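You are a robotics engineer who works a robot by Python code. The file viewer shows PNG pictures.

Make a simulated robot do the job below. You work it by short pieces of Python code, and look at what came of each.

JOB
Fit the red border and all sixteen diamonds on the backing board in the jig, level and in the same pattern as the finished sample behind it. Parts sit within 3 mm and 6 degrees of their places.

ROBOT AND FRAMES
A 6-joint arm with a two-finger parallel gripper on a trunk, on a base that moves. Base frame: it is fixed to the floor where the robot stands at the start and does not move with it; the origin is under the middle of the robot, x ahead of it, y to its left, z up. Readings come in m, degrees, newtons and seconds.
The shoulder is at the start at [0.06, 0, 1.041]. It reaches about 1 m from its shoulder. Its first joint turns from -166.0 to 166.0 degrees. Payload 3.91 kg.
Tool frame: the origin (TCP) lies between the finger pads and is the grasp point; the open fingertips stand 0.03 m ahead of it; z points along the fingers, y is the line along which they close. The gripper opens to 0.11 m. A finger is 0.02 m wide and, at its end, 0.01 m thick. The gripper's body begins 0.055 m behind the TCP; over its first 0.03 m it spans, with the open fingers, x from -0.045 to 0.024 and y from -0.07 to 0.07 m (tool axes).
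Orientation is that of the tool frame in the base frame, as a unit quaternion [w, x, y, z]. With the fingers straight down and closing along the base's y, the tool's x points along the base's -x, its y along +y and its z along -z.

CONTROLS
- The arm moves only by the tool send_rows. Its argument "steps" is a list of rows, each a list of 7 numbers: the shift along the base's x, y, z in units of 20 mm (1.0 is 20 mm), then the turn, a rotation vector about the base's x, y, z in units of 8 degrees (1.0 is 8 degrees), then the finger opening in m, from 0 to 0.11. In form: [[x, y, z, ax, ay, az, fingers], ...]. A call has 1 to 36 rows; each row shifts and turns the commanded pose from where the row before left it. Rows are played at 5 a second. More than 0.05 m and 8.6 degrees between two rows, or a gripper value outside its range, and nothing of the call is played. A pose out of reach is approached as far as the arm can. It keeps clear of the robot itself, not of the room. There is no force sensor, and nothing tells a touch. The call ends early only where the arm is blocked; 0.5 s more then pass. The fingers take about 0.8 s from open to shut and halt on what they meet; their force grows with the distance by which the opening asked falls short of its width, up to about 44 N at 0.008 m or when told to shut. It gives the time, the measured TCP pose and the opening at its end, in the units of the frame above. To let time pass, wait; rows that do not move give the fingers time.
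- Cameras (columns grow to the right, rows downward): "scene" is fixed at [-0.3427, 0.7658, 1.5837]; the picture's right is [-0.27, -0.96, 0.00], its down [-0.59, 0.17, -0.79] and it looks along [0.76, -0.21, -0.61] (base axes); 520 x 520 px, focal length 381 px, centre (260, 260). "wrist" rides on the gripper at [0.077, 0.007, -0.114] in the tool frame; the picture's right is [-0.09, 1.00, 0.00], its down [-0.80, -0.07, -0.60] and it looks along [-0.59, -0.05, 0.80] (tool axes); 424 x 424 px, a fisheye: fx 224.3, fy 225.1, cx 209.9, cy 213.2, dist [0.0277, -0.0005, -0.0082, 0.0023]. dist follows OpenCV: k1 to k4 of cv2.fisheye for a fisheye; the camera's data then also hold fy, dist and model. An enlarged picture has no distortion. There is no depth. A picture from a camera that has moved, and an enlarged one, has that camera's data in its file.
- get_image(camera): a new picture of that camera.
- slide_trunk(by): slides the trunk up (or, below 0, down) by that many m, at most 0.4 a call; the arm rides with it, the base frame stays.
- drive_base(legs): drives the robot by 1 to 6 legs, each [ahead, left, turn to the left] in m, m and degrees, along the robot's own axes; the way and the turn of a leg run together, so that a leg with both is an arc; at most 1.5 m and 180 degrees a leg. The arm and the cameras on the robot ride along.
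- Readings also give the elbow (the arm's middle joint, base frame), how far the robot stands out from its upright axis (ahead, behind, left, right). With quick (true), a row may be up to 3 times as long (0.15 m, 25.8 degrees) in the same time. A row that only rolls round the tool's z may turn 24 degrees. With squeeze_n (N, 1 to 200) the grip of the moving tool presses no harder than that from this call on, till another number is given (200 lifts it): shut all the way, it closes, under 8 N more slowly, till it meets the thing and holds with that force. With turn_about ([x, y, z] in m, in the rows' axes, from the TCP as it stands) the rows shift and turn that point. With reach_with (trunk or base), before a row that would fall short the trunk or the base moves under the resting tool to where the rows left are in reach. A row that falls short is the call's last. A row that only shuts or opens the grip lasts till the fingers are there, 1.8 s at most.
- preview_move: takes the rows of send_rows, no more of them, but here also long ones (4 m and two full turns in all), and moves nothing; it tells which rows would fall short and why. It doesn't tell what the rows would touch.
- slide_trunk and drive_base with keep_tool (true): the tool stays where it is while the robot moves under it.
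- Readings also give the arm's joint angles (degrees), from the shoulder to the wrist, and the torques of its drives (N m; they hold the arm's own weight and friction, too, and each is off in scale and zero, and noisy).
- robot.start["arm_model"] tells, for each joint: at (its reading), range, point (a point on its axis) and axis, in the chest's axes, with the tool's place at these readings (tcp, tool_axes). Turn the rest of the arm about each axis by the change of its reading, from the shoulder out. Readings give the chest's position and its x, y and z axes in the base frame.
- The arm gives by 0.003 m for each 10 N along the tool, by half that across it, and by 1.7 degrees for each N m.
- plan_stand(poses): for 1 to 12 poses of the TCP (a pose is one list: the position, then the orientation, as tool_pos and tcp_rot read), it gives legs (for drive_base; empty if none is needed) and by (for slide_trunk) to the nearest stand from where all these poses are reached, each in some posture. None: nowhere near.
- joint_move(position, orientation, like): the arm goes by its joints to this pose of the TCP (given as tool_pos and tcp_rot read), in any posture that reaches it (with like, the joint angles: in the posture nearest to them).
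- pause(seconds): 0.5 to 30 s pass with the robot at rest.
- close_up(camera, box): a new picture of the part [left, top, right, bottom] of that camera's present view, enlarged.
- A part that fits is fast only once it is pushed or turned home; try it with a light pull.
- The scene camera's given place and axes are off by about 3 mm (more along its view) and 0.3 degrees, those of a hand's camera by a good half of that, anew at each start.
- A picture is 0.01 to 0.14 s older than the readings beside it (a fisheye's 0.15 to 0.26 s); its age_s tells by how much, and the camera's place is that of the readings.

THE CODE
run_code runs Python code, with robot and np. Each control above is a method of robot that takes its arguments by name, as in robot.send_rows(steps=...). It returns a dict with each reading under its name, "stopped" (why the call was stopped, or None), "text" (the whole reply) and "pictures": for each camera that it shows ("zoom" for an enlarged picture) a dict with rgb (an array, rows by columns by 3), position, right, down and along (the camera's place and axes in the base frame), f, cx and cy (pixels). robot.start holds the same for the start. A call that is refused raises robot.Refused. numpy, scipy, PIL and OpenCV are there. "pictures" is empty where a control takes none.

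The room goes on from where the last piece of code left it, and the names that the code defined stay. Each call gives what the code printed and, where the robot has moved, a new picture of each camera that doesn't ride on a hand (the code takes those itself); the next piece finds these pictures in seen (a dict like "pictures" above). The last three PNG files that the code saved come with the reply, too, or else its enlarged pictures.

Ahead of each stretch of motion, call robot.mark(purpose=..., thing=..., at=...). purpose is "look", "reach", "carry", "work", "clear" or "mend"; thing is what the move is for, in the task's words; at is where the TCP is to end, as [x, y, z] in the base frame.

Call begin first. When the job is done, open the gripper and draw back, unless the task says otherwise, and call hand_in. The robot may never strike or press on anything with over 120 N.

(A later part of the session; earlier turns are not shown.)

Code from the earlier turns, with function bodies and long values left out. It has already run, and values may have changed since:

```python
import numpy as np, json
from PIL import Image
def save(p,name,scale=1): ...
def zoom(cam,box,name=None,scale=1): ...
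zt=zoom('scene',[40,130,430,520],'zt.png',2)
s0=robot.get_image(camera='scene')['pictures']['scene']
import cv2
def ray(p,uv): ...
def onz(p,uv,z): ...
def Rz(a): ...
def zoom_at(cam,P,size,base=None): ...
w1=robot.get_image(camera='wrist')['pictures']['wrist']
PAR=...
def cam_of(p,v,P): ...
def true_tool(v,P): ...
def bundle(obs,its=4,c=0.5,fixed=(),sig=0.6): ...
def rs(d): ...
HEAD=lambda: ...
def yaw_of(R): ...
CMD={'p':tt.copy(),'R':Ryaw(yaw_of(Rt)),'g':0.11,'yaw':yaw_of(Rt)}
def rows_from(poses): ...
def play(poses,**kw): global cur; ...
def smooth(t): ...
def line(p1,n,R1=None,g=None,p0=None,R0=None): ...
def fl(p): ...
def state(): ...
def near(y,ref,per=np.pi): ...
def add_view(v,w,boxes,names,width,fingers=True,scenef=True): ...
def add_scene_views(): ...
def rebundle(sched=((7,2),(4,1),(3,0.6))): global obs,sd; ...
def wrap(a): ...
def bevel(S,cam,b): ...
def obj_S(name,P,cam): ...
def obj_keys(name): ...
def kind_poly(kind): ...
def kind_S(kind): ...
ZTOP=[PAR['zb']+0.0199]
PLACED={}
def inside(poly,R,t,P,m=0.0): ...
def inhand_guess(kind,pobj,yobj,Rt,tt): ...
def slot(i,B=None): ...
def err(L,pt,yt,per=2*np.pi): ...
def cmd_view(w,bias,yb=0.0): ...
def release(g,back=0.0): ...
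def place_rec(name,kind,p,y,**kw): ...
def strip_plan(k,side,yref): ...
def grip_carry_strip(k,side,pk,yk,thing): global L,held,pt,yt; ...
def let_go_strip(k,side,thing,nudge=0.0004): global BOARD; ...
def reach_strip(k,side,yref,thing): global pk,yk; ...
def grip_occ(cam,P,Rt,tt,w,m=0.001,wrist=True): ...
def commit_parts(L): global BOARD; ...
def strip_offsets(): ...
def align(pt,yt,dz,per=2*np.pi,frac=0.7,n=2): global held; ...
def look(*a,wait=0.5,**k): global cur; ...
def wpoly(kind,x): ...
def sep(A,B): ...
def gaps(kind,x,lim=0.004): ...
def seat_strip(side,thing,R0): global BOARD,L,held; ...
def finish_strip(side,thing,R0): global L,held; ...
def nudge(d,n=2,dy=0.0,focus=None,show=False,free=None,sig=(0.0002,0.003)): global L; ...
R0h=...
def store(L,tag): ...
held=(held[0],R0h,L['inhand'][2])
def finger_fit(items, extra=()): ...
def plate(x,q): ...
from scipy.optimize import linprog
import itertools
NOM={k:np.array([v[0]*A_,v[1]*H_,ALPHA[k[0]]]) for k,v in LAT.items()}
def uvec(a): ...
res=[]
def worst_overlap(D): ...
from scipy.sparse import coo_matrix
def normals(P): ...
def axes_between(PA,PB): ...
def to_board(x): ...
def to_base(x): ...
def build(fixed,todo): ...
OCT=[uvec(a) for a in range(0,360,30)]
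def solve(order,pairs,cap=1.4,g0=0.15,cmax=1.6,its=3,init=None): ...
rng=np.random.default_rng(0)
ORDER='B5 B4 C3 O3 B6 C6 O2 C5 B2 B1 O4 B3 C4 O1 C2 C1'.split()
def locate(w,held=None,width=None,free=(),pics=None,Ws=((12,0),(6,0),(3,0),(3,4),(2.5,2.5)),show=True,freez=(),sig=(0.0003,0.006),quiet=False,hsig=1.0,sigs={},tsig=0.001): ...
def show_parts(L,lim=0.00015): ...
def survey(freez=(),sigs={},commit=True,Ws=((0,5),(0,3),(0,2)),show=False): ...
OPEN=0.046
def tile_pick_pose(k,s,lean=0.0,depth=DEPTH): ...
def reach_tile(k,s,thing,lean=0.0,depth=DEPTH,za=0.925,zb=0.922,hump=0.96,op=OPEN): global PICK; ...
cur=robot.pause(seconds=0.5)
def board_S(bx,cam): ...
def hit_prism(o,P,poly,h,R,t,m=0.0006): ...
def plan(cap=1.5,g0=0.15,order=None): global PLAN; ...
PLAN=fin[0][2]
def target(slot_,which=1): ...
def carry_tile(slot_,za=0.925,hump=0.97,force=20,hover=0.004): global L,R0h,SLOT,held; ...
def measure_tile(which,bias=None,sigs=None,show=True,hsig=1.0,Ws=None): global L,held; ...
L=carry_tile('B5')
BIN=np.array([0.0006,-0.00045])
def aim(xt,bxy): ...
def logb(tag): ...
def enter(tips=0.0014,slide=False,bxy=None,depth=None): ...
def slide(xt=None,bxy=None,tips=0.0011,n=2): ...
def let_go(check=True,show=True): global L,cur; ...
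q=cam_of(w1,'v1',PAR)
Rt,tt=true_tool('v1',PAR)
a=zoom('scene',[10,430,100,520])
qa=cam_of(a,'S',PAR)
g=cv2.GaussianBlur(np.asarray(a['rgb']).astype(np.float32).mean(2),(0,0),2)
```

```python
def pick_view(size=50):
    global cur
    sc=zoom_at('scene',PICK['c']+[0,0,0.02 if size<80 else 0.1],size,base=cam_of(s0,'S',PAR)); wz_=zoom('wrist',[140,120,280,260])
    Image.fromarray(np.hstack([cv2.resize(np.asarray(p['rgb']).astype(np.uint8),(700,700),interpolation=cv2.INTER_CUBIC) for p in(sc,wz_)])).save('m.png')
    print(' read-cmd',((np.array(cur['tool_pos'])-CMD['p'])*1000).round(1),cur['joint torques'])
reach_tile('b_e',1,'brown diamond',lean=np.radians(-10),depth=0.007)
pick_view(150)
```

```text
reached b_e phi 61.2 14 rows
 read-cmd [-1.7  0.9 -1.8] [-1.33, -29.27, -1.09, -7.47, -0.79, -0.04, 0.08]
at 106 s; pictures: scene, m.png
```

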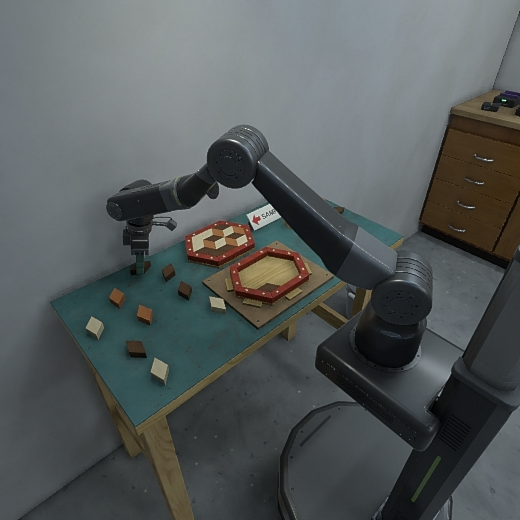

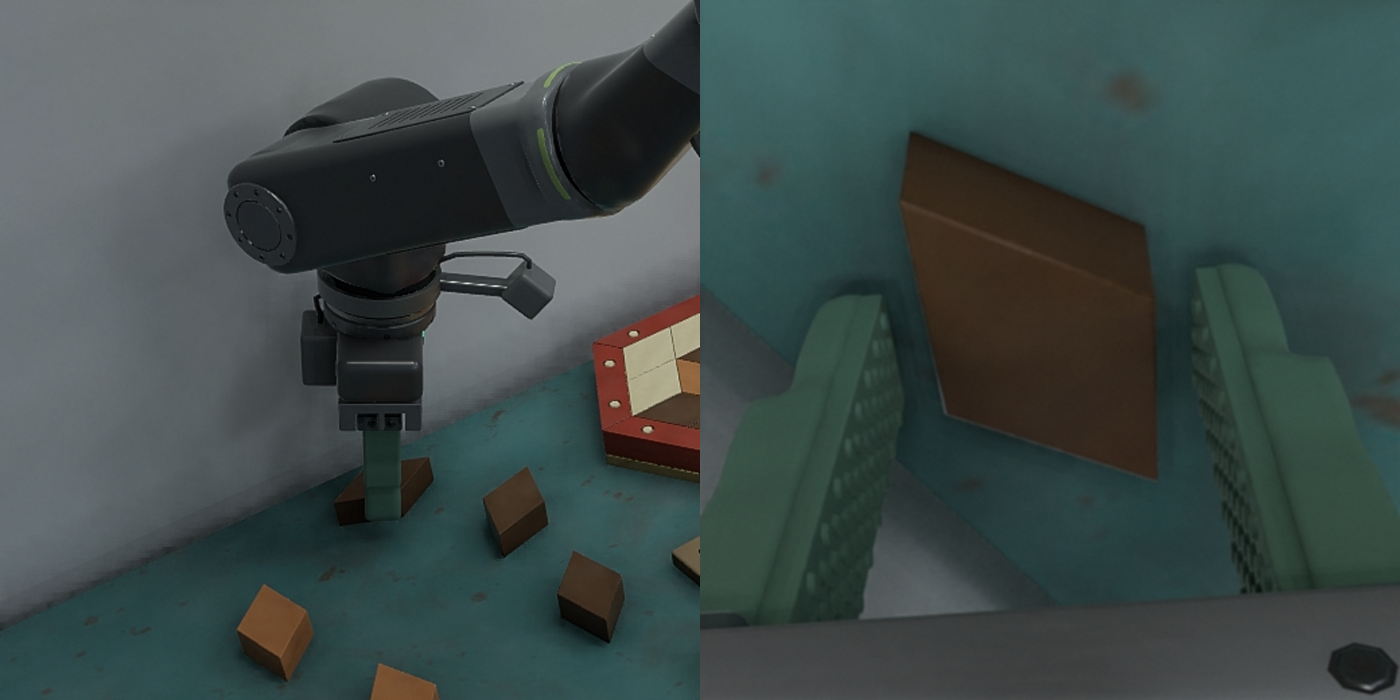

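```python
survey(sigs={'B5':(0.0004,0.008)}); plan()
L=carry_tile('B4'); logb('arrive')
```

```text
survey: board shift [ 0.21 -0.03  0.01]
 plan (1.5, 0.15) O4:0.96 B3:0.99 C4:0.89 O1:0.96 C2:0.75 C1:0.76 | next B4 d [-0.33 -0.6 ] e [1.66 0.85]
 grip 0.0337
 over B4 phi 30.1 14 rows
 fit W:B 54/0.50 W:H 84/0.61 W:P 395/0.21 S:B 160/0.18 S:H 171/0.36 S:P 680/0.32 | board shift [-0.08  0.01] -0.02
 tool-cmd mm [ 0.05  0.21 -1.87] deg [0.1  0.   0.09] | in hand mm [-0.34  0.03 23.72] turned [ 0.24 -0.32 -0.1 ] tilt [-0.39 -0.23]
 B4: off nominal [1.42 0.14] yaw 0.16; plan d [-0.33 -0.6 ] e [1.66 0.85]; top 24.09 tips 16.13; gaps {'s_a': 1.71, 's_c': 2.1, 'B5': 0.93}
at 111 s; pictures: scene, loc.png
```

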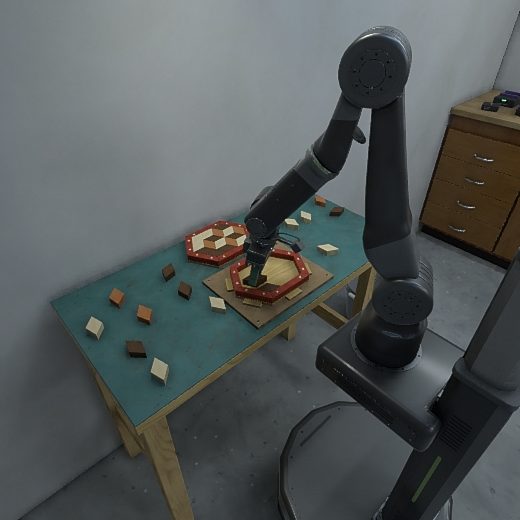

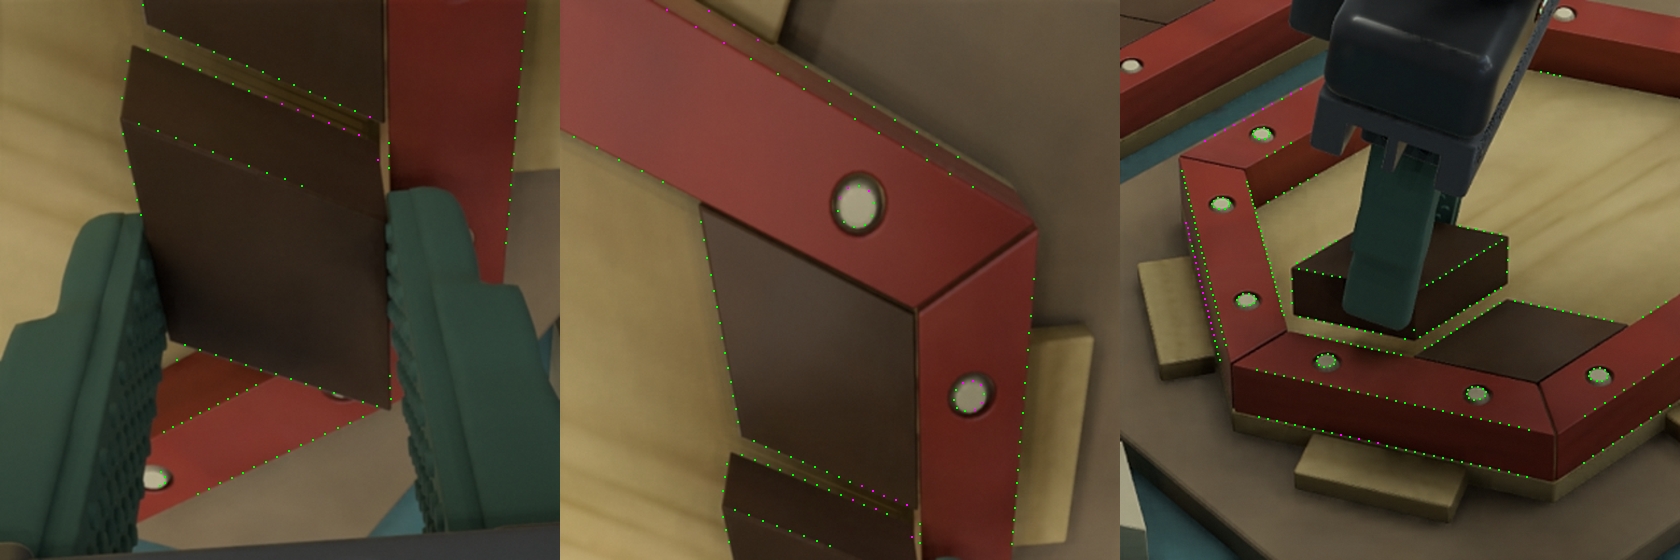

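```python
strip_offsets()
def give_of(n_,xy):
    d=PLACED[n_]; p,y=slot(d['side']); e=Rz(y).T@np.r_[d['x'][:2]-p[:2],0]; s=(Rz(y).T@np.r_[to_base(np.r_[xy,0])[:2]-p[:2],0])[0]
    return max(0.33-1000*(e[1]+s*wrap(d['x'][2]-y)),0)
def build(fixed,todo):
    NP={k:wpoly('d',NOM[k]) for k in todo}; pairs={}
    for a in todo:
        for b,(kind,x) in fixed.items():
            PB=wpoly(kind,x)
            if sep(NP[a],PB)<0.005:
                if kind=='d': ax=[(n,g,0) for n,g in axes_between(PB,NP[a])]
                else: n=Rz(x[2])[:2,:2]@[0,-1.]; ax=[(n,((NP[a]@n).min()-(PB@n).max())*1000,give_of(b,NOM[a][:2]))]
                pairs[(b,a)]=ax
    for a,b in itertools.permutations(todo,2):
        if sep(NP[a],NP[b])<0.005: pairs[(a,b)]=[(n,g,0) for n,g in axes_between(NP[a],NP[b])]
    return pairs
def solve(order,pairs,cap=1.4,g0=0.15,cmax=1.5,its=3,init=None):
    n=len(order); ix={k:i for i,k in enumerate(order)}; d=np.zeros((n,2)); e=np.zeros((n,2)); best=None
    if init is not None:
        for k,i in ix.items():
            if k in init[0]: d[i]=init[0][k]; e[i]=init[1][k]
    NV=7*n+1
    for it in range(its):
        I=[];J=[];V=[];bb=[]
        def row(ent,rhs):
            for j,v in ent: I.append(len(bb));J.append(j);V.append(v)
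            bb.append(rhs)
        for (a,b),ax in pairs.items():
            if b not in ix or (a in ix and ix[a]>ix[b]): continue
            j=ix[b]; da=d[ix[a]] if a in ix else np.zeros(2)
            for which,cur_ in((0,d[j]),(2,e[j])):
                nn,g,gv=max(ax,key=lambda t:t[1]+t[0]@(cur_-da))
                ent=[(7*j+which,-nn[0]),(7*j+which+1,-nn[1])]
                if a in ix: ent+=[(7*ix[a],nn[0]),(7*ix[a]+1,nn[1])]
                if which: row(ent+[(7*j+4,1)],g)
                else: row(ent,g+gv-g0)
        for j in range(n):
            row([(NV-1,1),(7*j+4,-1)],0)
            for u in OCT:
                row([(7*j,u[0]),(7*j+1,u[1]),(7*j+5,-1)],0); row([(7*j+2,u[0]),(7*j+3,u[1]),(7*j,-u[0]),(7*j+1,-u[1]),(7*j+6,-1)],0)
        c=np.zeros(NV); c[-1]=-1; c[4:-1:7]=-0.25; c[5:-1:7]=0.01; c[6:-1:7]=0.004
        bounds=[(-5,5),(-5,5),(-6,6),(-6,6),(-2,cmax),(0,cap),(0,4)]*n+[(-2,cmax)]
        s=linprog(c,A_ub=coo_matrix((V,(I,J)),shape=(len(bb),NV)),b_ub=bb,bounds=bounds,method='highs')
        if s.status!=0: return best or (1e9,None,None,None)
        X=s.x[:-1].reshape(n,7); d=X[:,:2]; e=X[:,2:4]
        new=(s.fun,{k:d[i] for k,i in ix.items()},{k:e[i] for k,i in ix.items()},{k:X[i,4] for k,i in ix.items()})
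        if best and best[0]-s.fun<1e-4: best=new; break
        best=new
    return best
CAP,G0=1.6,0.1
def plan(order=None):
    global PLAN
    todo=[k for k in (order or ORDER) if k not in PLACED]
    pr=build({n_:(d['kind'],to_board(d['x'])) for n_,d in PLACED.items()},todo)
    for c_,g_ in((CAP,G0),(CAP,0.0),(CAP+0.3,0.0),(CAP+0.7,0.0)):
        s=solve(todo,pr,cap=c_,g0=g_,init=PLAN[1:3] if PLAN else None,its=4)
        if s[1] is not None: break
    PLAN=s; print(' plan',(c_,g_),' '.join(f"{k}:{s[3][k]:.2f}" for k in todo if s[3][k]<1.49),'| next',todo[0],'d',s[1][todo[0]].round(2),'e',s[2][todo[0]].round(2)); return s
def reorder(first=(),n0=200,n1=300):
    todo=[k for k in ORDER if k not in PLACED]; pr=build({n_:(d['kind'],to_board(d['x'])) for n_,d in PLACED.items()},todo); first=list(first); top=[]
    cands=[(todo,PLAN[1:3])]+[(r[4],({k:v*0.6 for k,v in r[5].items()},{k:v*0 for k,v in r[5].items()})) for r in [res[i] for i in rng.choice(len(res),n0,replace=False)]]
    for o,init in cands:
        o=first+[k for k in o if k in todo and k not in first]; s=solve(o,pr,CAP,G0,init=init); top.append((s[0],o,s))
    top.sort(key=lambda t:t[0]); out=[]
    for f,order,s in top[:3]:
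        m=len(first)
        for it in range(n1):
            o2=list(order); i,j=rng.integers(m,len(o2),size=2); o2.insert(j,o2.pop(i)); s2=solve(o2,pr,CAP,G0,init=s[1:3])
            if s2[0]<s[0]+0.002: order,s=o2,s2
        out.append((s[0],order,s)); print(round(s[0],3),' '.join(f"{k}:{s[3][k]:.2f}" for k in order))
    return sorted(out,key=lambda t:t[0])
plan(); cand=reorder(['B4'])
```

```text
l_a along, outward mm [-0.21 -0.26] deg -0.08
   s_a along, outward mm [-0.14 -0.12] deg -0.01
   l_b along, outward mm [-0.37  0.31] deg -0.03
   s_b along, outward mm [0.53 0.36] deg 0.02
   s_d along, outward mm [ 0.08 -0.38] deg 0.08
   s_c along, outward mm [-0.37  0.43] deg 0.02
 plan (1.6, 0.1) O4:1.13 B3:1.38 C4:0.95 O1:1.18 C2:0.81 C1:0.84 | next B4 d [-0.51 -0.67] e [1.5  0.71]
-6.087 B4:1.50 B1:1.50 C1:1.50 C3:1.11 O3:1.50 O2:1.50 C2:1.50 C4:1.50 O1:1.09 C6:1.50 B2:1.50 C5:1.50 B6:1.26 O4:1.32 B3:1.09
-6.129 B4:1.50 C6:1.50 C1:1.50 C2:1.50 C3:1.11 O3:1.50 O2:1.50 B2:1.50 B1:1.50 B6:1.50 O1:1.25 C4:1.47 B3:1.24 O4:1.33 C5:1.11
-6.089 B4:1.50 C1:1.50 B1:1.50 O2:1.50 C2:1.50 C4:1.50 C6:1.50 C3:1.11 O1:1.09 O3:1.50 B2:1.50 C5:1.50 B6:1.26 O4:1.32 B3:1.09
at 111 s; pictures: none, as the robot has not moved
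```

```python
ORDER=['B5']+cand[0][1]; PLAN=cand[0][2]; print(ORDER); plan()
def good(tol=0.5):
    d=(to_board(L['hx'])-NOM[SLOT]); e=np.linalg.norm(d[:2]*1000-PLAN[1][SLOT]); top=L['held'][1][2]-ZTOP[0]
    return e<tol and abs(d[2])<np.radians(0.7) and top<0.0105 and np.abs(L['held'][0][:2,2]).max()<np.radians(1.5)
enter(slide=True,tips=0.0011); print(good())
```

```text
['B5', 'B4', 'C6', 'C1', 'C2', 'C3', 'O3', 'O2', 'B2', 'B1', 'B6', 'O1', 'C4', 'B3', 'O4', 'C5']
 plan (1.6, 0.1) C3:1.11 O1:1.25 C4:1.47 B3:1.24 O4:1.33 C5:1.11 | next B4 d [-0.24 -0.69] e [1.5  0.71]
 fit W:B 63/0.42 W:H 48/0.17 W:P 294/0.23 S:B 158/0.19 S:H 86/0.11 S:P 556/0.39 | board shift [0.   0.05] 0.03
 tool-cmd mm [ 0.65 -0.15 -1.7 ] deg [ 0.06 -0.01 -0.18] | in hand mm [-0.3   0.07 23.52] turned [-0.01 -0.14  0.04] tilt [-0.07 -0.19]
 B4: off nominal [-0.41 -0.63] yaw -0.39; plan d [-0.24 -0.69] e [1.5  0.71]; top 9.41 tips 1.27; gaps {'s_a': 0.78, 's_c': 0.08, 'B5': -0.02}
 torques [-1.04, -14.35, -1.07, -3.86, -0.5, 0.08, 0.05]
True
at 114 s; pictures: scene, loc.png
```

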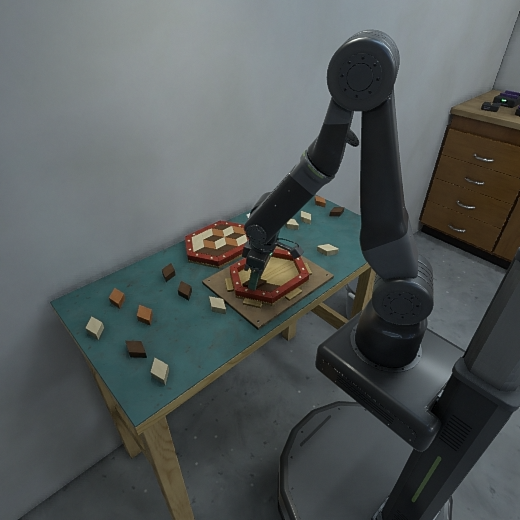

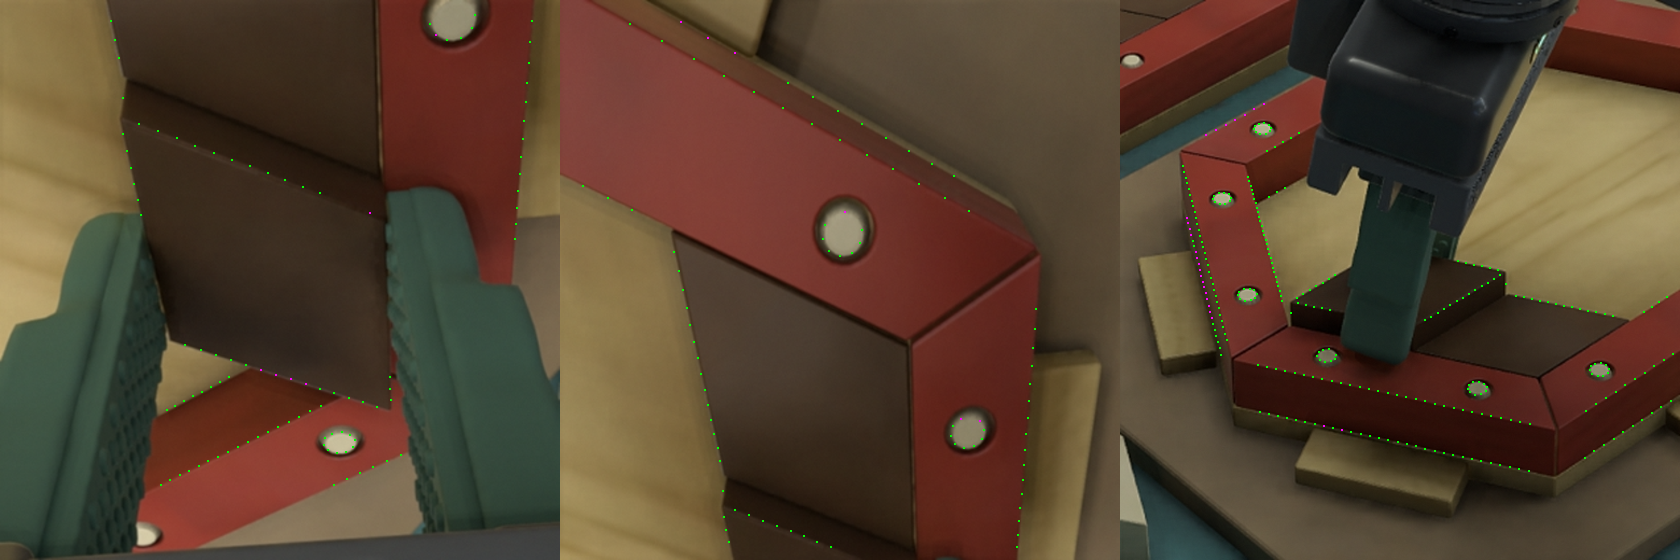

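```python
def aim(xt,bxy):
    R,t=L['held']; Rt,tt=L['tool']; yb=wrap(yaw_of(Rt)-CMD['yaw']); dy=xt[2]-near(L['hx'][2],xt[2]); off=Rz(dy)@((t-R[:,2]*0.008)-tt)
    return xt[:2]-off[:2]-bxy,Rz(dy+yb)@CMD['R']
let_go(show=False)
reach_tile('c_d',-1,'cream diamond'); pick_view()
survey(sigs={'B4':(0.0003,0.006)}); plan()
L=carry_tile('C6'); logb('arrive')
```

```text
fit W:B 65/0.51 W:P 336/0.23 S:B 150/0.17 S:P 593/0.36 | board shift [-0.01 -0.01] 0.0
 tool-cmd mm [ 0.6  -0.53 -2.07] deg [-0.02  0.04 -0.17]
 moved: B4(0.02,-0.19,0.05°,z0.02)
 B4 lies at [-0.24 -0.7 ] yaw -0.33 dz 0.02±0.22 {'s_a': 0.88, 's_c': 0.21, 'B5': -0.01}
reached c_d phi 63.9 12 rows
 read-cmd [-1.2  1.1 -0.6] [-1.04, -17.37, -1.02, -3.43, -0.57, 0.19, 0.06]
 survey: board shift [ 0.07 -0.02 -0.01]
 plan (1.6, 0.1) C3:1.02 O1:1.35 C4:1.46 B3:1.32 O4:1.37 C5:1.05 | next C6 d [ 0.34 -0.74] e [-0.55  0.66]
 grip 0.0336
 over C6 phi -29.9 17 rows
 fit W:B 68/0.36 W:H 93/0.16 W:P 288/0.26 S:B 183/0.17 S:H 152/0.24 S:P 761/0.20 | board shift [-0.06 -0.02] -0.01
 tool-cmd mm [ 0.23  0.17 -2.38] deg [-0.19  0.01  0.02] | in hand mm [ 0.81 -0.12 23.32] turned [-0.22 -0.28 -0.17] tilt [-0.29 -0.01]
 C6: off nominal [-1.26 -0.01] yaw 0.20; plan d [ 0.34 -0.74] e [-0.55  0.66]; top 22.80 tips 16.12; gaps {'l_b': 0.69, 's_b': 1.66}
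at 123 s; pictures: scene, m.png, loc.png
```

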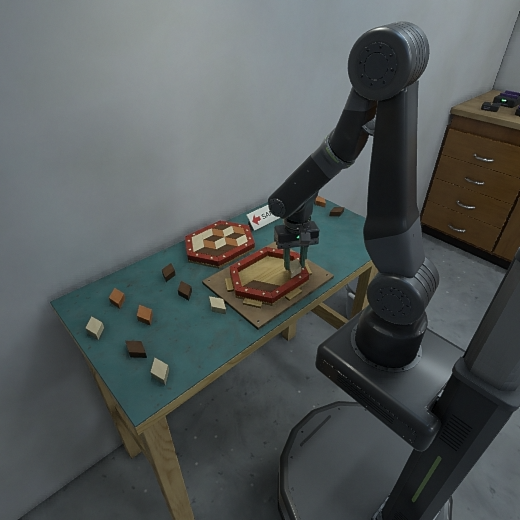

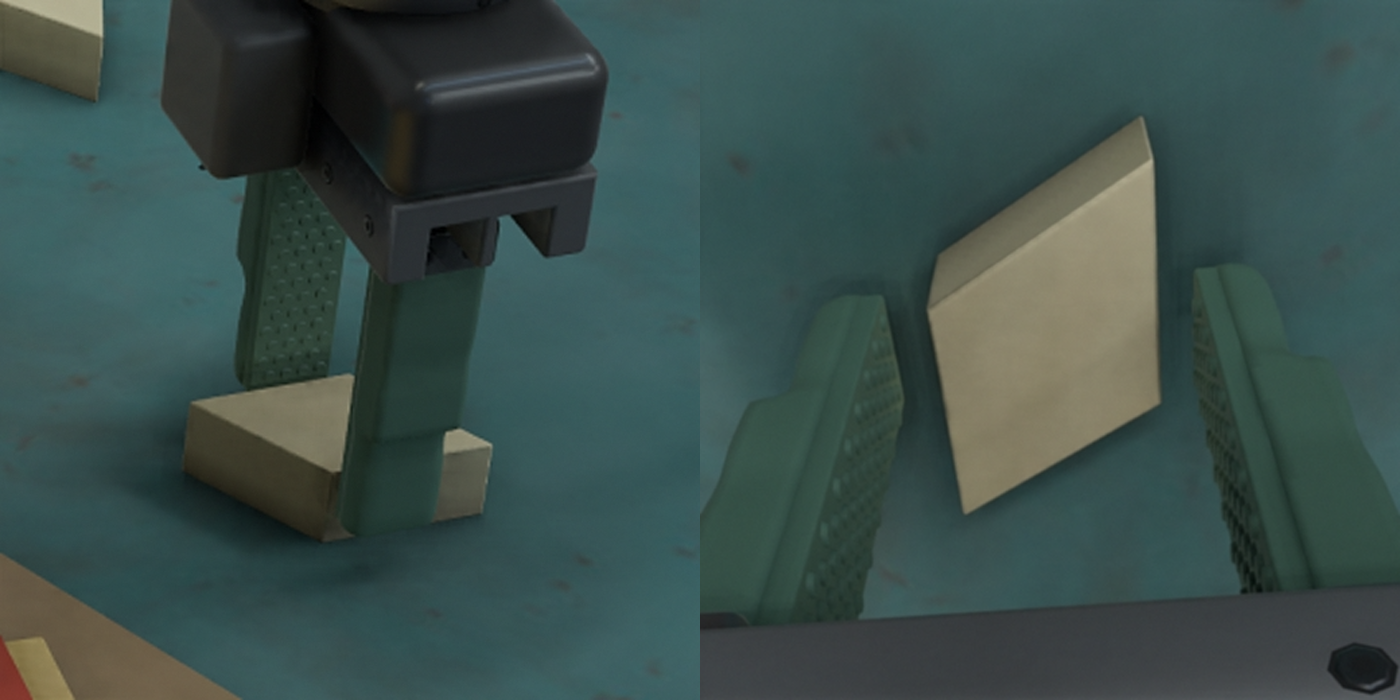

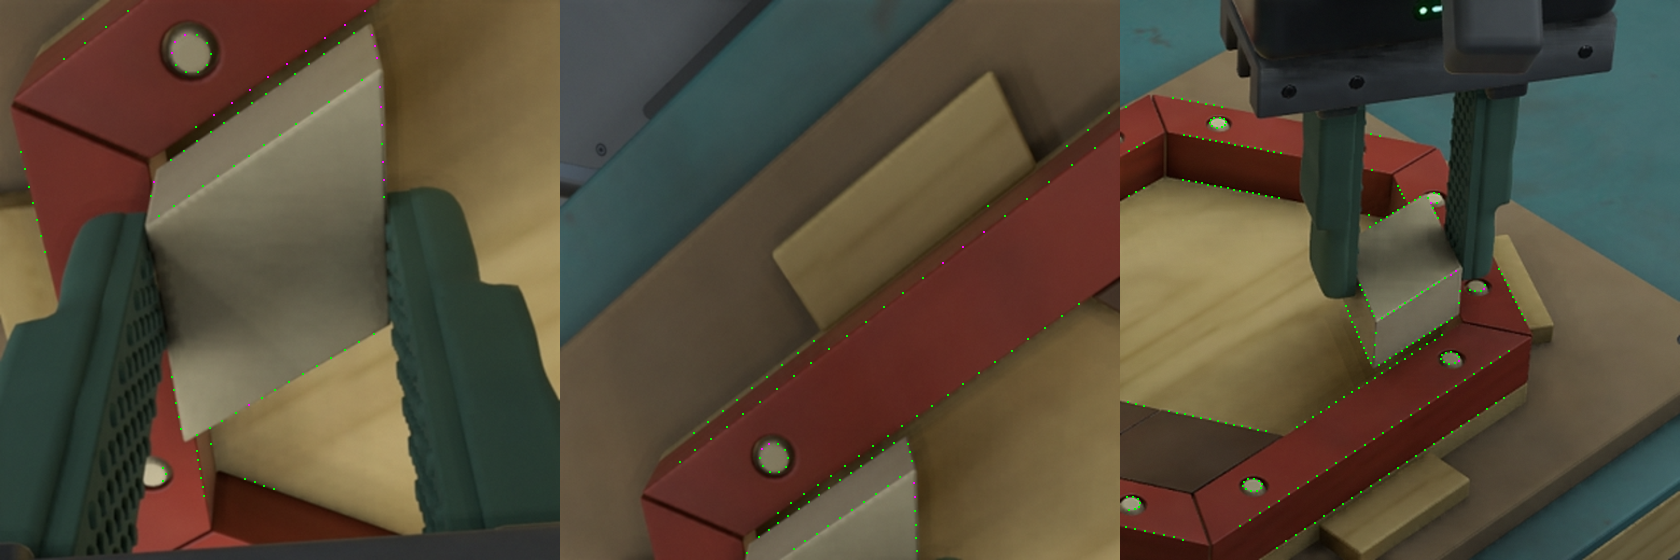

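```python
BIAS=np.array([0.0003,-0.0002,-0.0016])
plan(); enter(slide=True,tips=0.0011); print(good())
```

```text
plan (1.6, 0.1) C3:1.03 B1:1.49 O1:1.33 C4:1.44 B3:1.30 O4:1.35 C5:1.04 | next C6 d [ 0.35 -0.71] e [-0.63  0.69]
 fit W:B 52/0.42 W:H 58/0.28 W:P 239/0.21 S:B 156/0.15 S:H 105/0.26 S:P 700/0.19 | board shift [-0.03 -0.02] -0.03
 tool-cmd mm [-0.16  0.59 -1.52] deg [-0.04 -0.07  0.15] | in hand mm [ 1.2   0.11 22.8 ] turned [-0.05 -0.11 -0.06] tilt [-0.18  0.  ]
 C6: off nominal [-1.35 -1.07] yaw 0.07; plan d [ 0.35 -0.71] e [-0.63  0.69]; top 9.16 tips 1.95; gaps {'l_b': -0.28, 's_b': 1.19}
 torques [-0.97, -12.85, -1.06, -1.7, -0.21, 0.82, 0.04]
False
at 126 s; pictures: scene, loc.png
```

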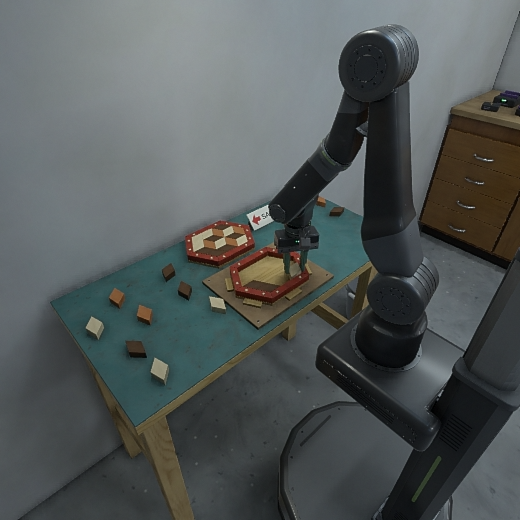

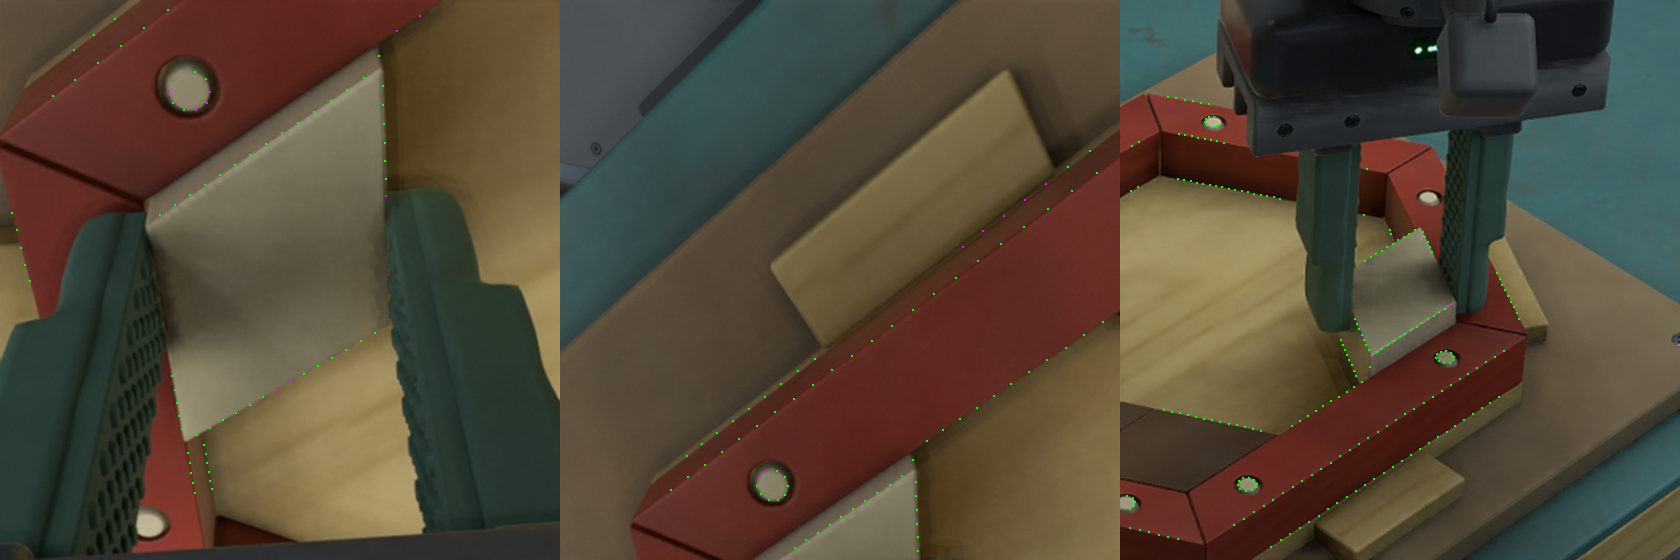

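```python
slide(bxy=np.array([0.0002,0.0001])); print(good())
```

```text
fit W:B 40/0.40 W:H 57/0.26 W:P 229/0.19 S:B 156/0.14 S:H 99/0.27 S:P 692/0.18 | board shift [ 0.   -0.03] -0.01
 tool-cmd mm [-0.14  0.23 -2.3 ] deg [-0.06 -0.02  0.11] | in hand mm [ 1.22  0.13 22.81] turned [-0.06 -0.07 -0.06] tilt [-0.1 -0. ]
 C6: off nominal [ 0.03 -0.98] yaw 0.13; plan d [ 0.35 -0.71] e [-0.63  0.69]; top 7.52 tips 0.33; gaps {'l_b': -0.25, 's_b': 0.11}
 torques [-0.67, -12.85, -0.98, -2.58, -0.59, 0.46, 0.08]
True
at 128 s; pictures: scene, loc.png
```

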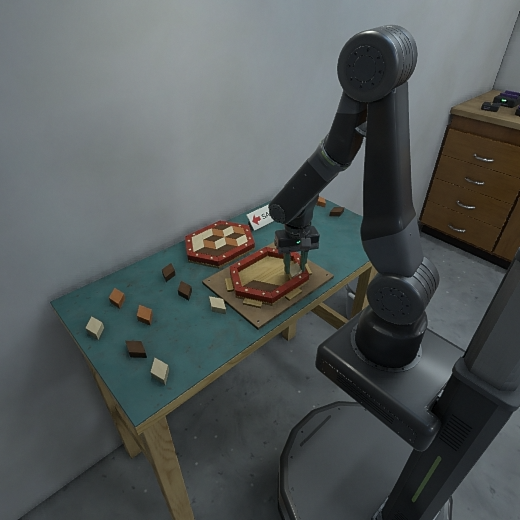

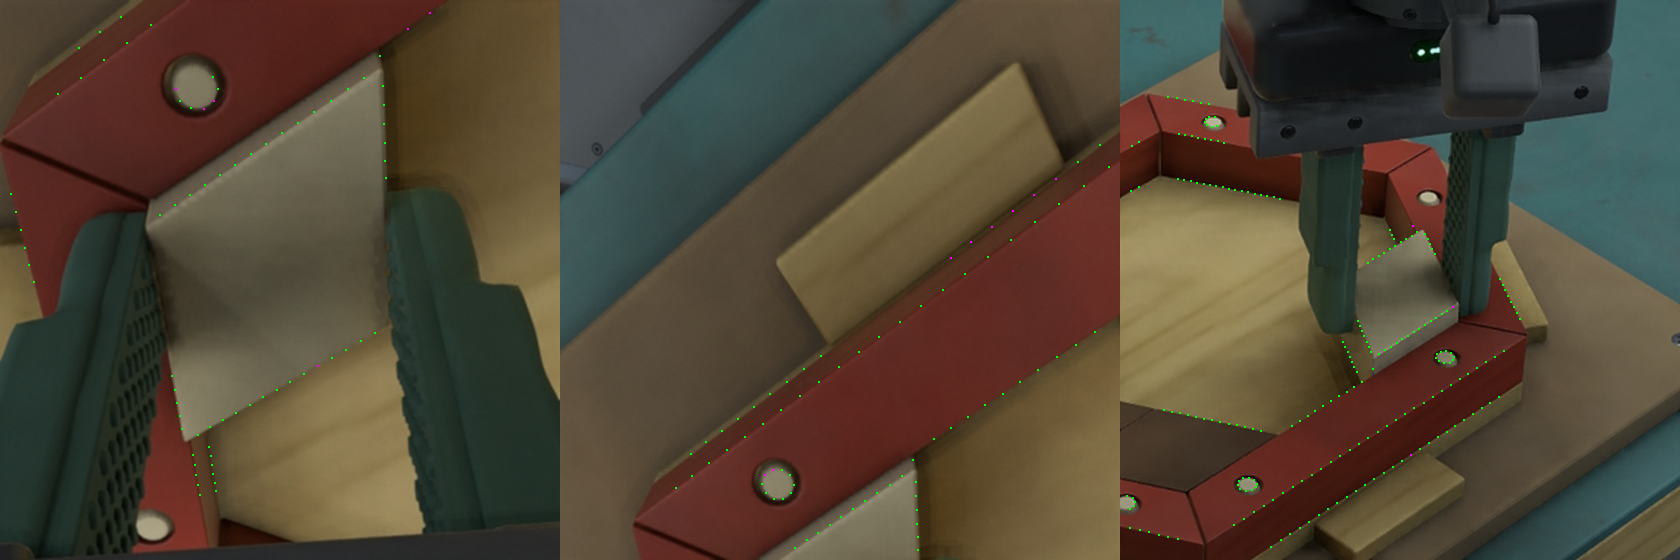

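```python
let_go(show=False)
reach_tile('c_c',-1,'cream diamond',depth=0.006,op=0.044); pick_view()
survey(sigs={'C6':(0.0003,0.006)}); plan()
L=carry_tile('C1',za=0.935); logb('arrive')
```

```text
fit W:B 36/0.50 W:P 256/0.17 S:B 163/0.16 S:P 799/0.19 | board shift [ 0.04 -0.06] -0.01
 tool-cmd mm [-0.07 -0.5  -2.37] deg [-0.12 -0.04 -0.12]
 moved: C6(-0.04,0.30,0.37°,z0.92)
 C6 lies at [-0.26 -0.88] yaw 0.50 dz 0.92±0.30 {'l_b': -0.36, 's_b': 0.39}
reached c_c phi 32.6 13 rows
 read-cmd [-1.6  0.8 -0.4] [-1.06, -19.25, -1.2, -4.22, -0.57, 0.25, 0.03]
 survey: board shift [0.08 0.01 0.03]
 moved: C6(0.39,0.00,0.14°)
 plan (1.6, 0.1) C3:1.03 B6:1.42 O1:1.29 C4:1.44 B3:1.05 O4:1.15 C5:1.05 | next C1 d [-0.37  0.63] e [ 0.72 -1.27]
 grip 0.0337
 over C1 phi -30.0 13 rows
 fit W:B 86/0.35 W:H 89/1.21 W:P 404/0.16 S:B 220/0.18 S:H 137/0.30 S:P 879/0.15 | board shift [-0.05  0.06] 0.01
 tool-cmd mm [-0.14 -0.3  -2.18] deg [ 0.02 -0.   -0.01] | in hand mm [ 0.87  0.09 22.16] turned [-0.02 -0.16 -0.32] tilt [-0.16 -0.04]
 moved: s_a(0.01,0.16,0.01°) C6(0.18,0.01,0.10°)
 C1: off nominal [ 0.17 -2.39] yaw 0.31; plan d [-0.37  0.63] e [ 0.72 -1.27]; top 25.25 tips 17.42; gaps {'l_a': 2.42, 's_a': 1.75}
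at 137 s; pictures: scene, m.png, loc.png
```

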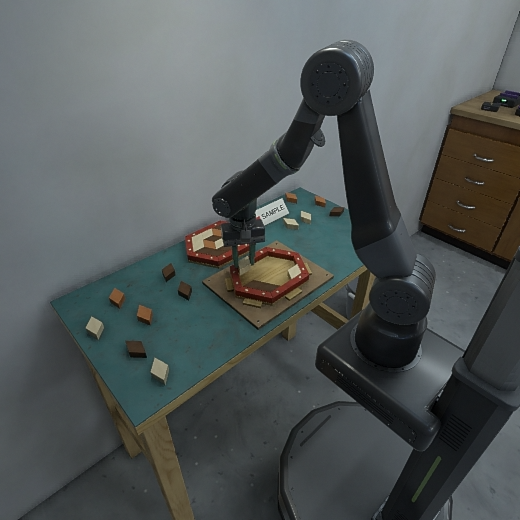

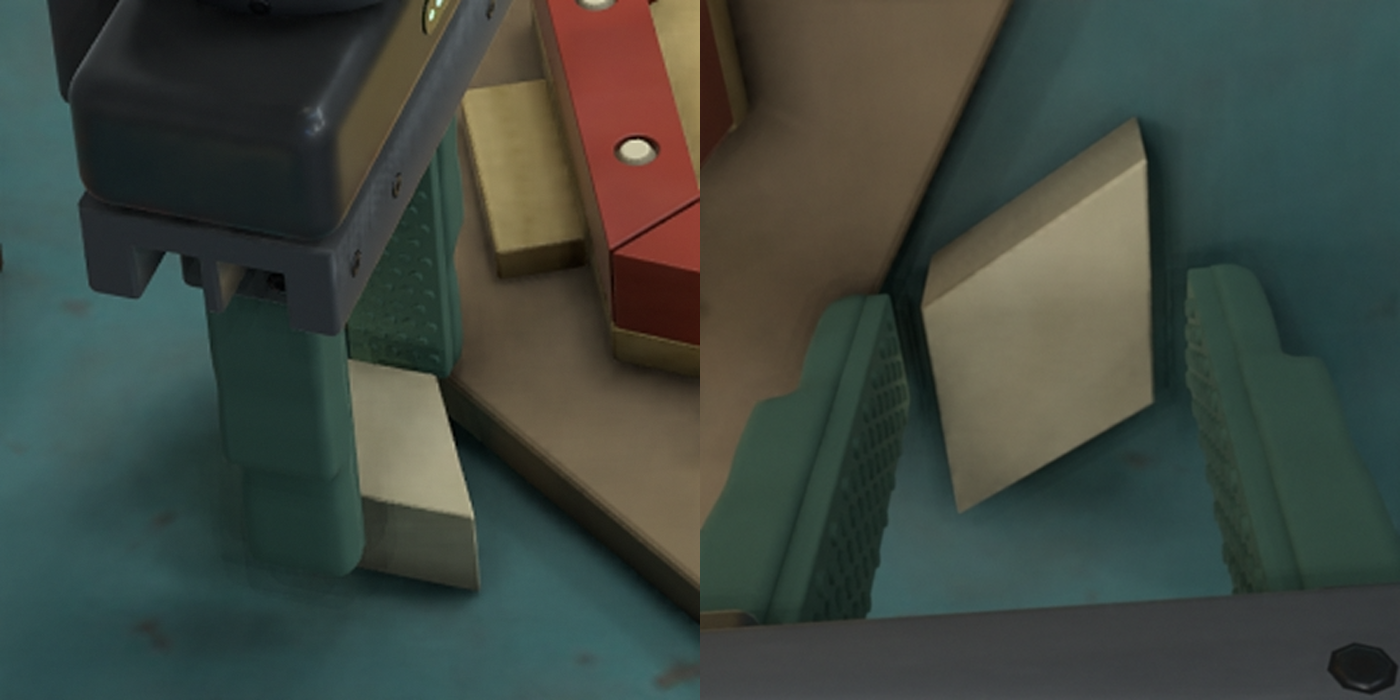

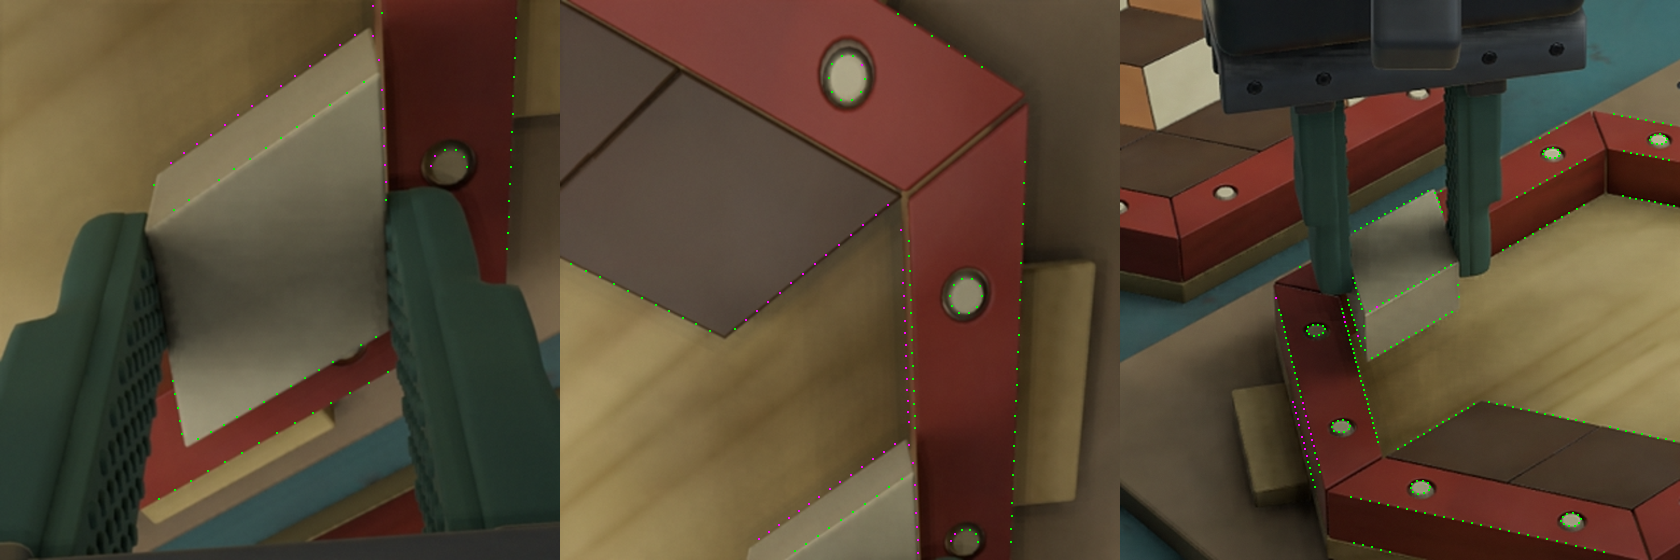

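```python
def brief(L2):
    R,t=L2['held']; x=np.r_[t[:2],near(np.arctan2(R[1,0],R[0,0]),L['hx'][2])]; d=np.r_[Rz(L2['board'][2])[:2,:2].T@(x[:2]-L2['board'][:2]),x[2]-L2['board'][2]]-NOM[SLOT]; print('  ->',(d[:2]*1000).round(2),np.degrees(d[2]).round(2),'top',round((t[2]-ZTOP[0])*1000,2))
h0=(held[0],R0h,np.array([0,0,0.024]))
L2=locate(L['w'],h0,pics=[p for p in L['pics'] if p[0]=='W'],free=list(PLACED),Ws=((12,0),(6,0),(3,0),(2.5,0)),show=False); brief(L2)
L3=locate(L['w'],(held[0],R0h,L2['inhand'][2]),pics=L['pics'],free=list(PLACED),Ws=((6,0),(3,0),(3,4),(2.5,2.5))); brief(L3)
x=PLACED['C6']['x']; save(zoom_at('scene',np.r_[x[:2],ZTOP[0]],36,base=cam_of(s0,'S',PAR)),'sc.png',1.5)
```

```text
fit W:B 86/0.24 W:H 89/0.22 W:P 403/0.18 | board shift [0.05 0.02] -0.0
 tool-cmd mm [-0.03 -0.33 -2.27] deg [ 0.02 -0.   -0.01] | in hand mm [ 0.82  0.28 22.55] turned [ 0.04 -1.16 -0.01] tilt [-1.16  0.1 ]
  -> [ 0.1  -2.23] -0.01 top 24.78
 fit W:B 86/0.35 W:H 89/0.72 W:P 404/0.17 S:B 220/0.18 S:H 137/0.35 S:P 878/0.15 | board shift [-0.01  0.  ] -0.0
 tool-cmd mm [-0.13 -0.3  -2.22] deg [ 0.01  0.   -0.01] | in hand mm [ 1.05  0.19 21.97] turned [ 0.09 -0.16 -0.21] tilt [-0.16  0.09]
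  -> [-0.01 -2.49] 0.2 top 25.42
at 137 s; pictures: loc.png, sc.png
```

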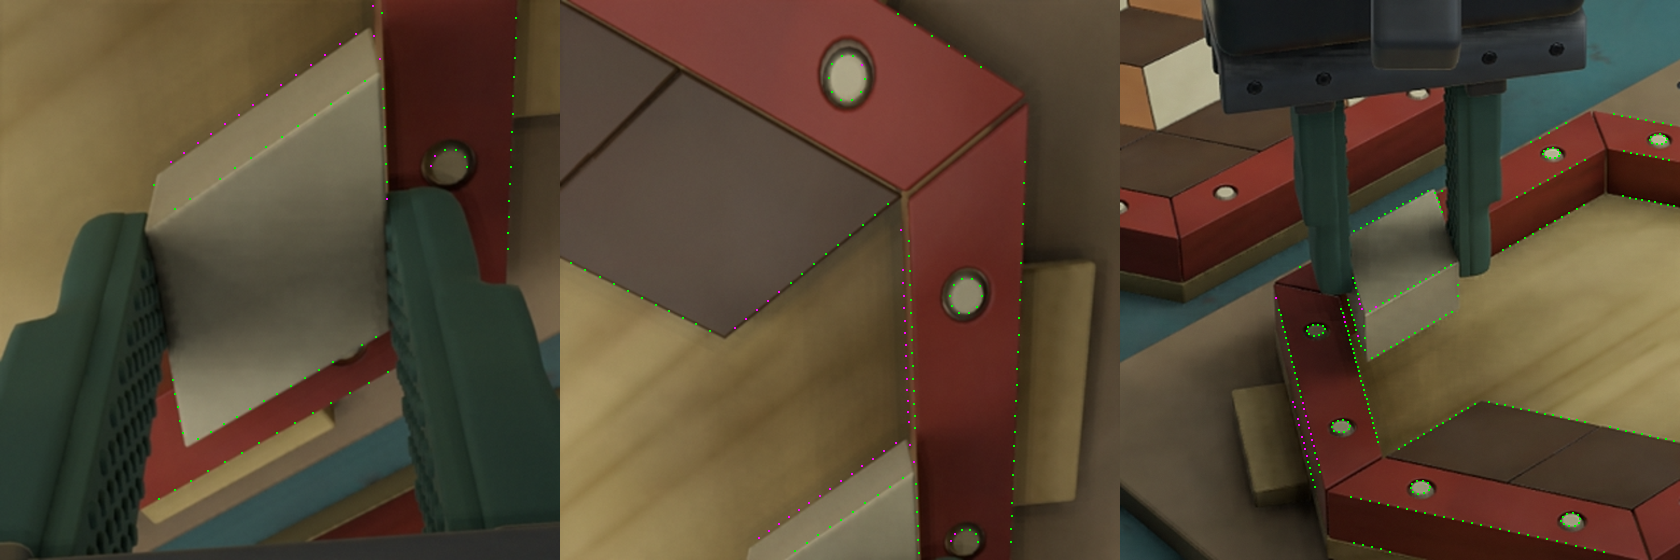

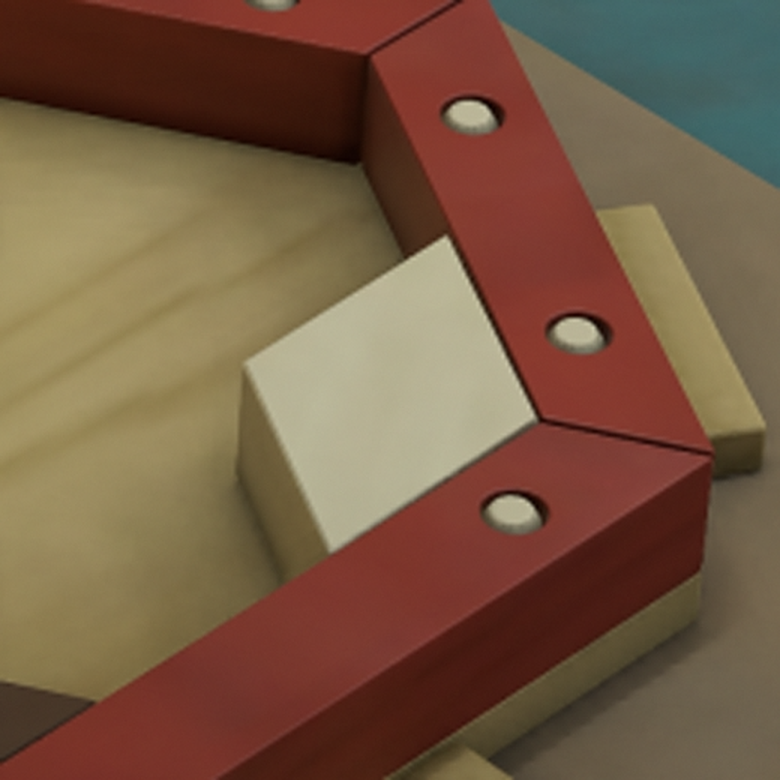

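```python
PRIOR={-30:np.array([0.0,0.0001]),30:np.array([0.0006,-0.00035])}
def bguess(wt=0.3):
    ph=30 if CMD['yaw']>HEAD() else -30
    return PRIOR[ph]*(1-wt)+(L['tool'][1]-CMD['p'])[:2]*wt
plan(); enter(slide=True,tips=0.0012,bxy=bguess()); print(good())
```

```text
plan (1.6, 0.1) C3:1.10 B1:1.48 B6:1.43 O1:1.36 C4:1.43 B3:0.95 O4:1.13 C5:0.98 | next C1 d [-0.36  0.63] e [ 0.51 -1.31]
 fit W:B 67/0.47 W:H 87/0.21 W:P 318/0.22 S:B 212/0.18 S:H 109/0.39 S:P 842/0.14 | board shift [0.03 0.01] 0.01
 tool-cmd mm [-0.03 -0.96 -2.17] deg [-0.09  0.04 -0.14] | in hand mm [ 0.81  0.21 22.48] turned [-0.03 -1.2  -0.04] tilt [-1.16  0.14]
 moved: l_a(0.26,0.13,-0.04°)
 C1: off nominal [0.44 0.25] yaw -0.43; plan d [-0.36  0.63] e [ 0.51 -1.31]; top 8.73 tips 1.21; gaps {'l_a': 0.26, 's_a': 0.36}
 torques [-1.16, -18.04, -1.17, -5.56, -0.79, -0.25, 0.05]
False
at 139 s; pictures: scene, loc.png
```

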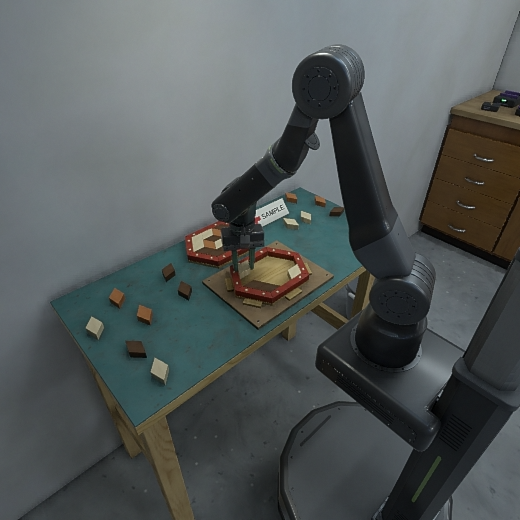

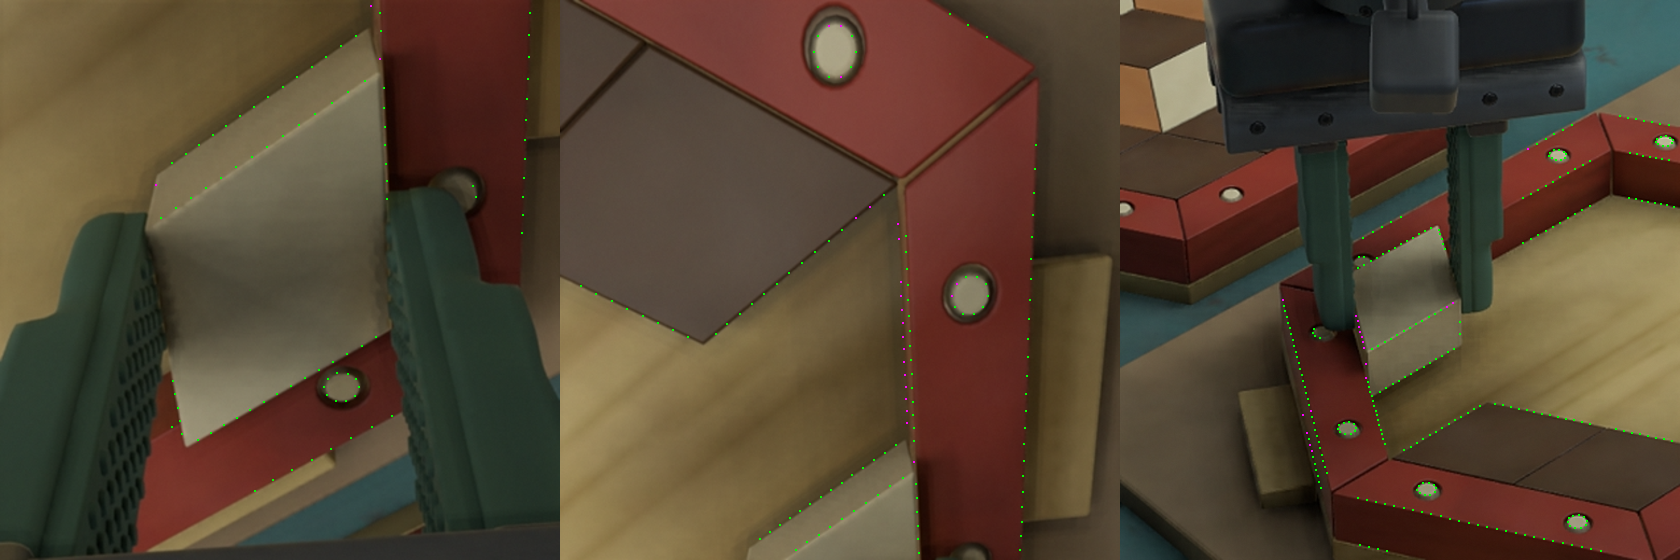

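```python
xt=to_base(NOM['C1']+np.r_[-0.00035,0.0005,0])
slide(xt=xt,bxy=np.array([0.0001,-0.0006]),tips=0.0012); print(good())
```

```text
fit W:B 66/0.32 W:H 87/0.17 W:P 313/0.17 S:B 210/0.19 S:H 109/0.35 S:P 843/0.15 | board shift [0.03 0.05] -0.0
 tool-cmd mm [-0.37 -0.15 -1.96] deg [-0.1   0.06 -0.02] | in hand mm [ 0.59  0.06 22.71] turned [-0.13 -1.06 -0.26] tilt [-1.    0.03]
 moved: l_a(0.16,0.08,0.04°) s_a(0.02,0.33,0.15°)
 C1: off nominal [-0.78  0.2 ] yaw 0.20; plan d [-0.36  0.63] e [ 0.51 -1.31]; top 8.70 tips 1.40; gaps {'l_a': 0.35, 's_a': -0.02}
 torques [-0.97, -18.53, -1.03, -5.3, -0.7, -0.05, -0.02]
False
at 140 s; pictures: scene, loc.png
```

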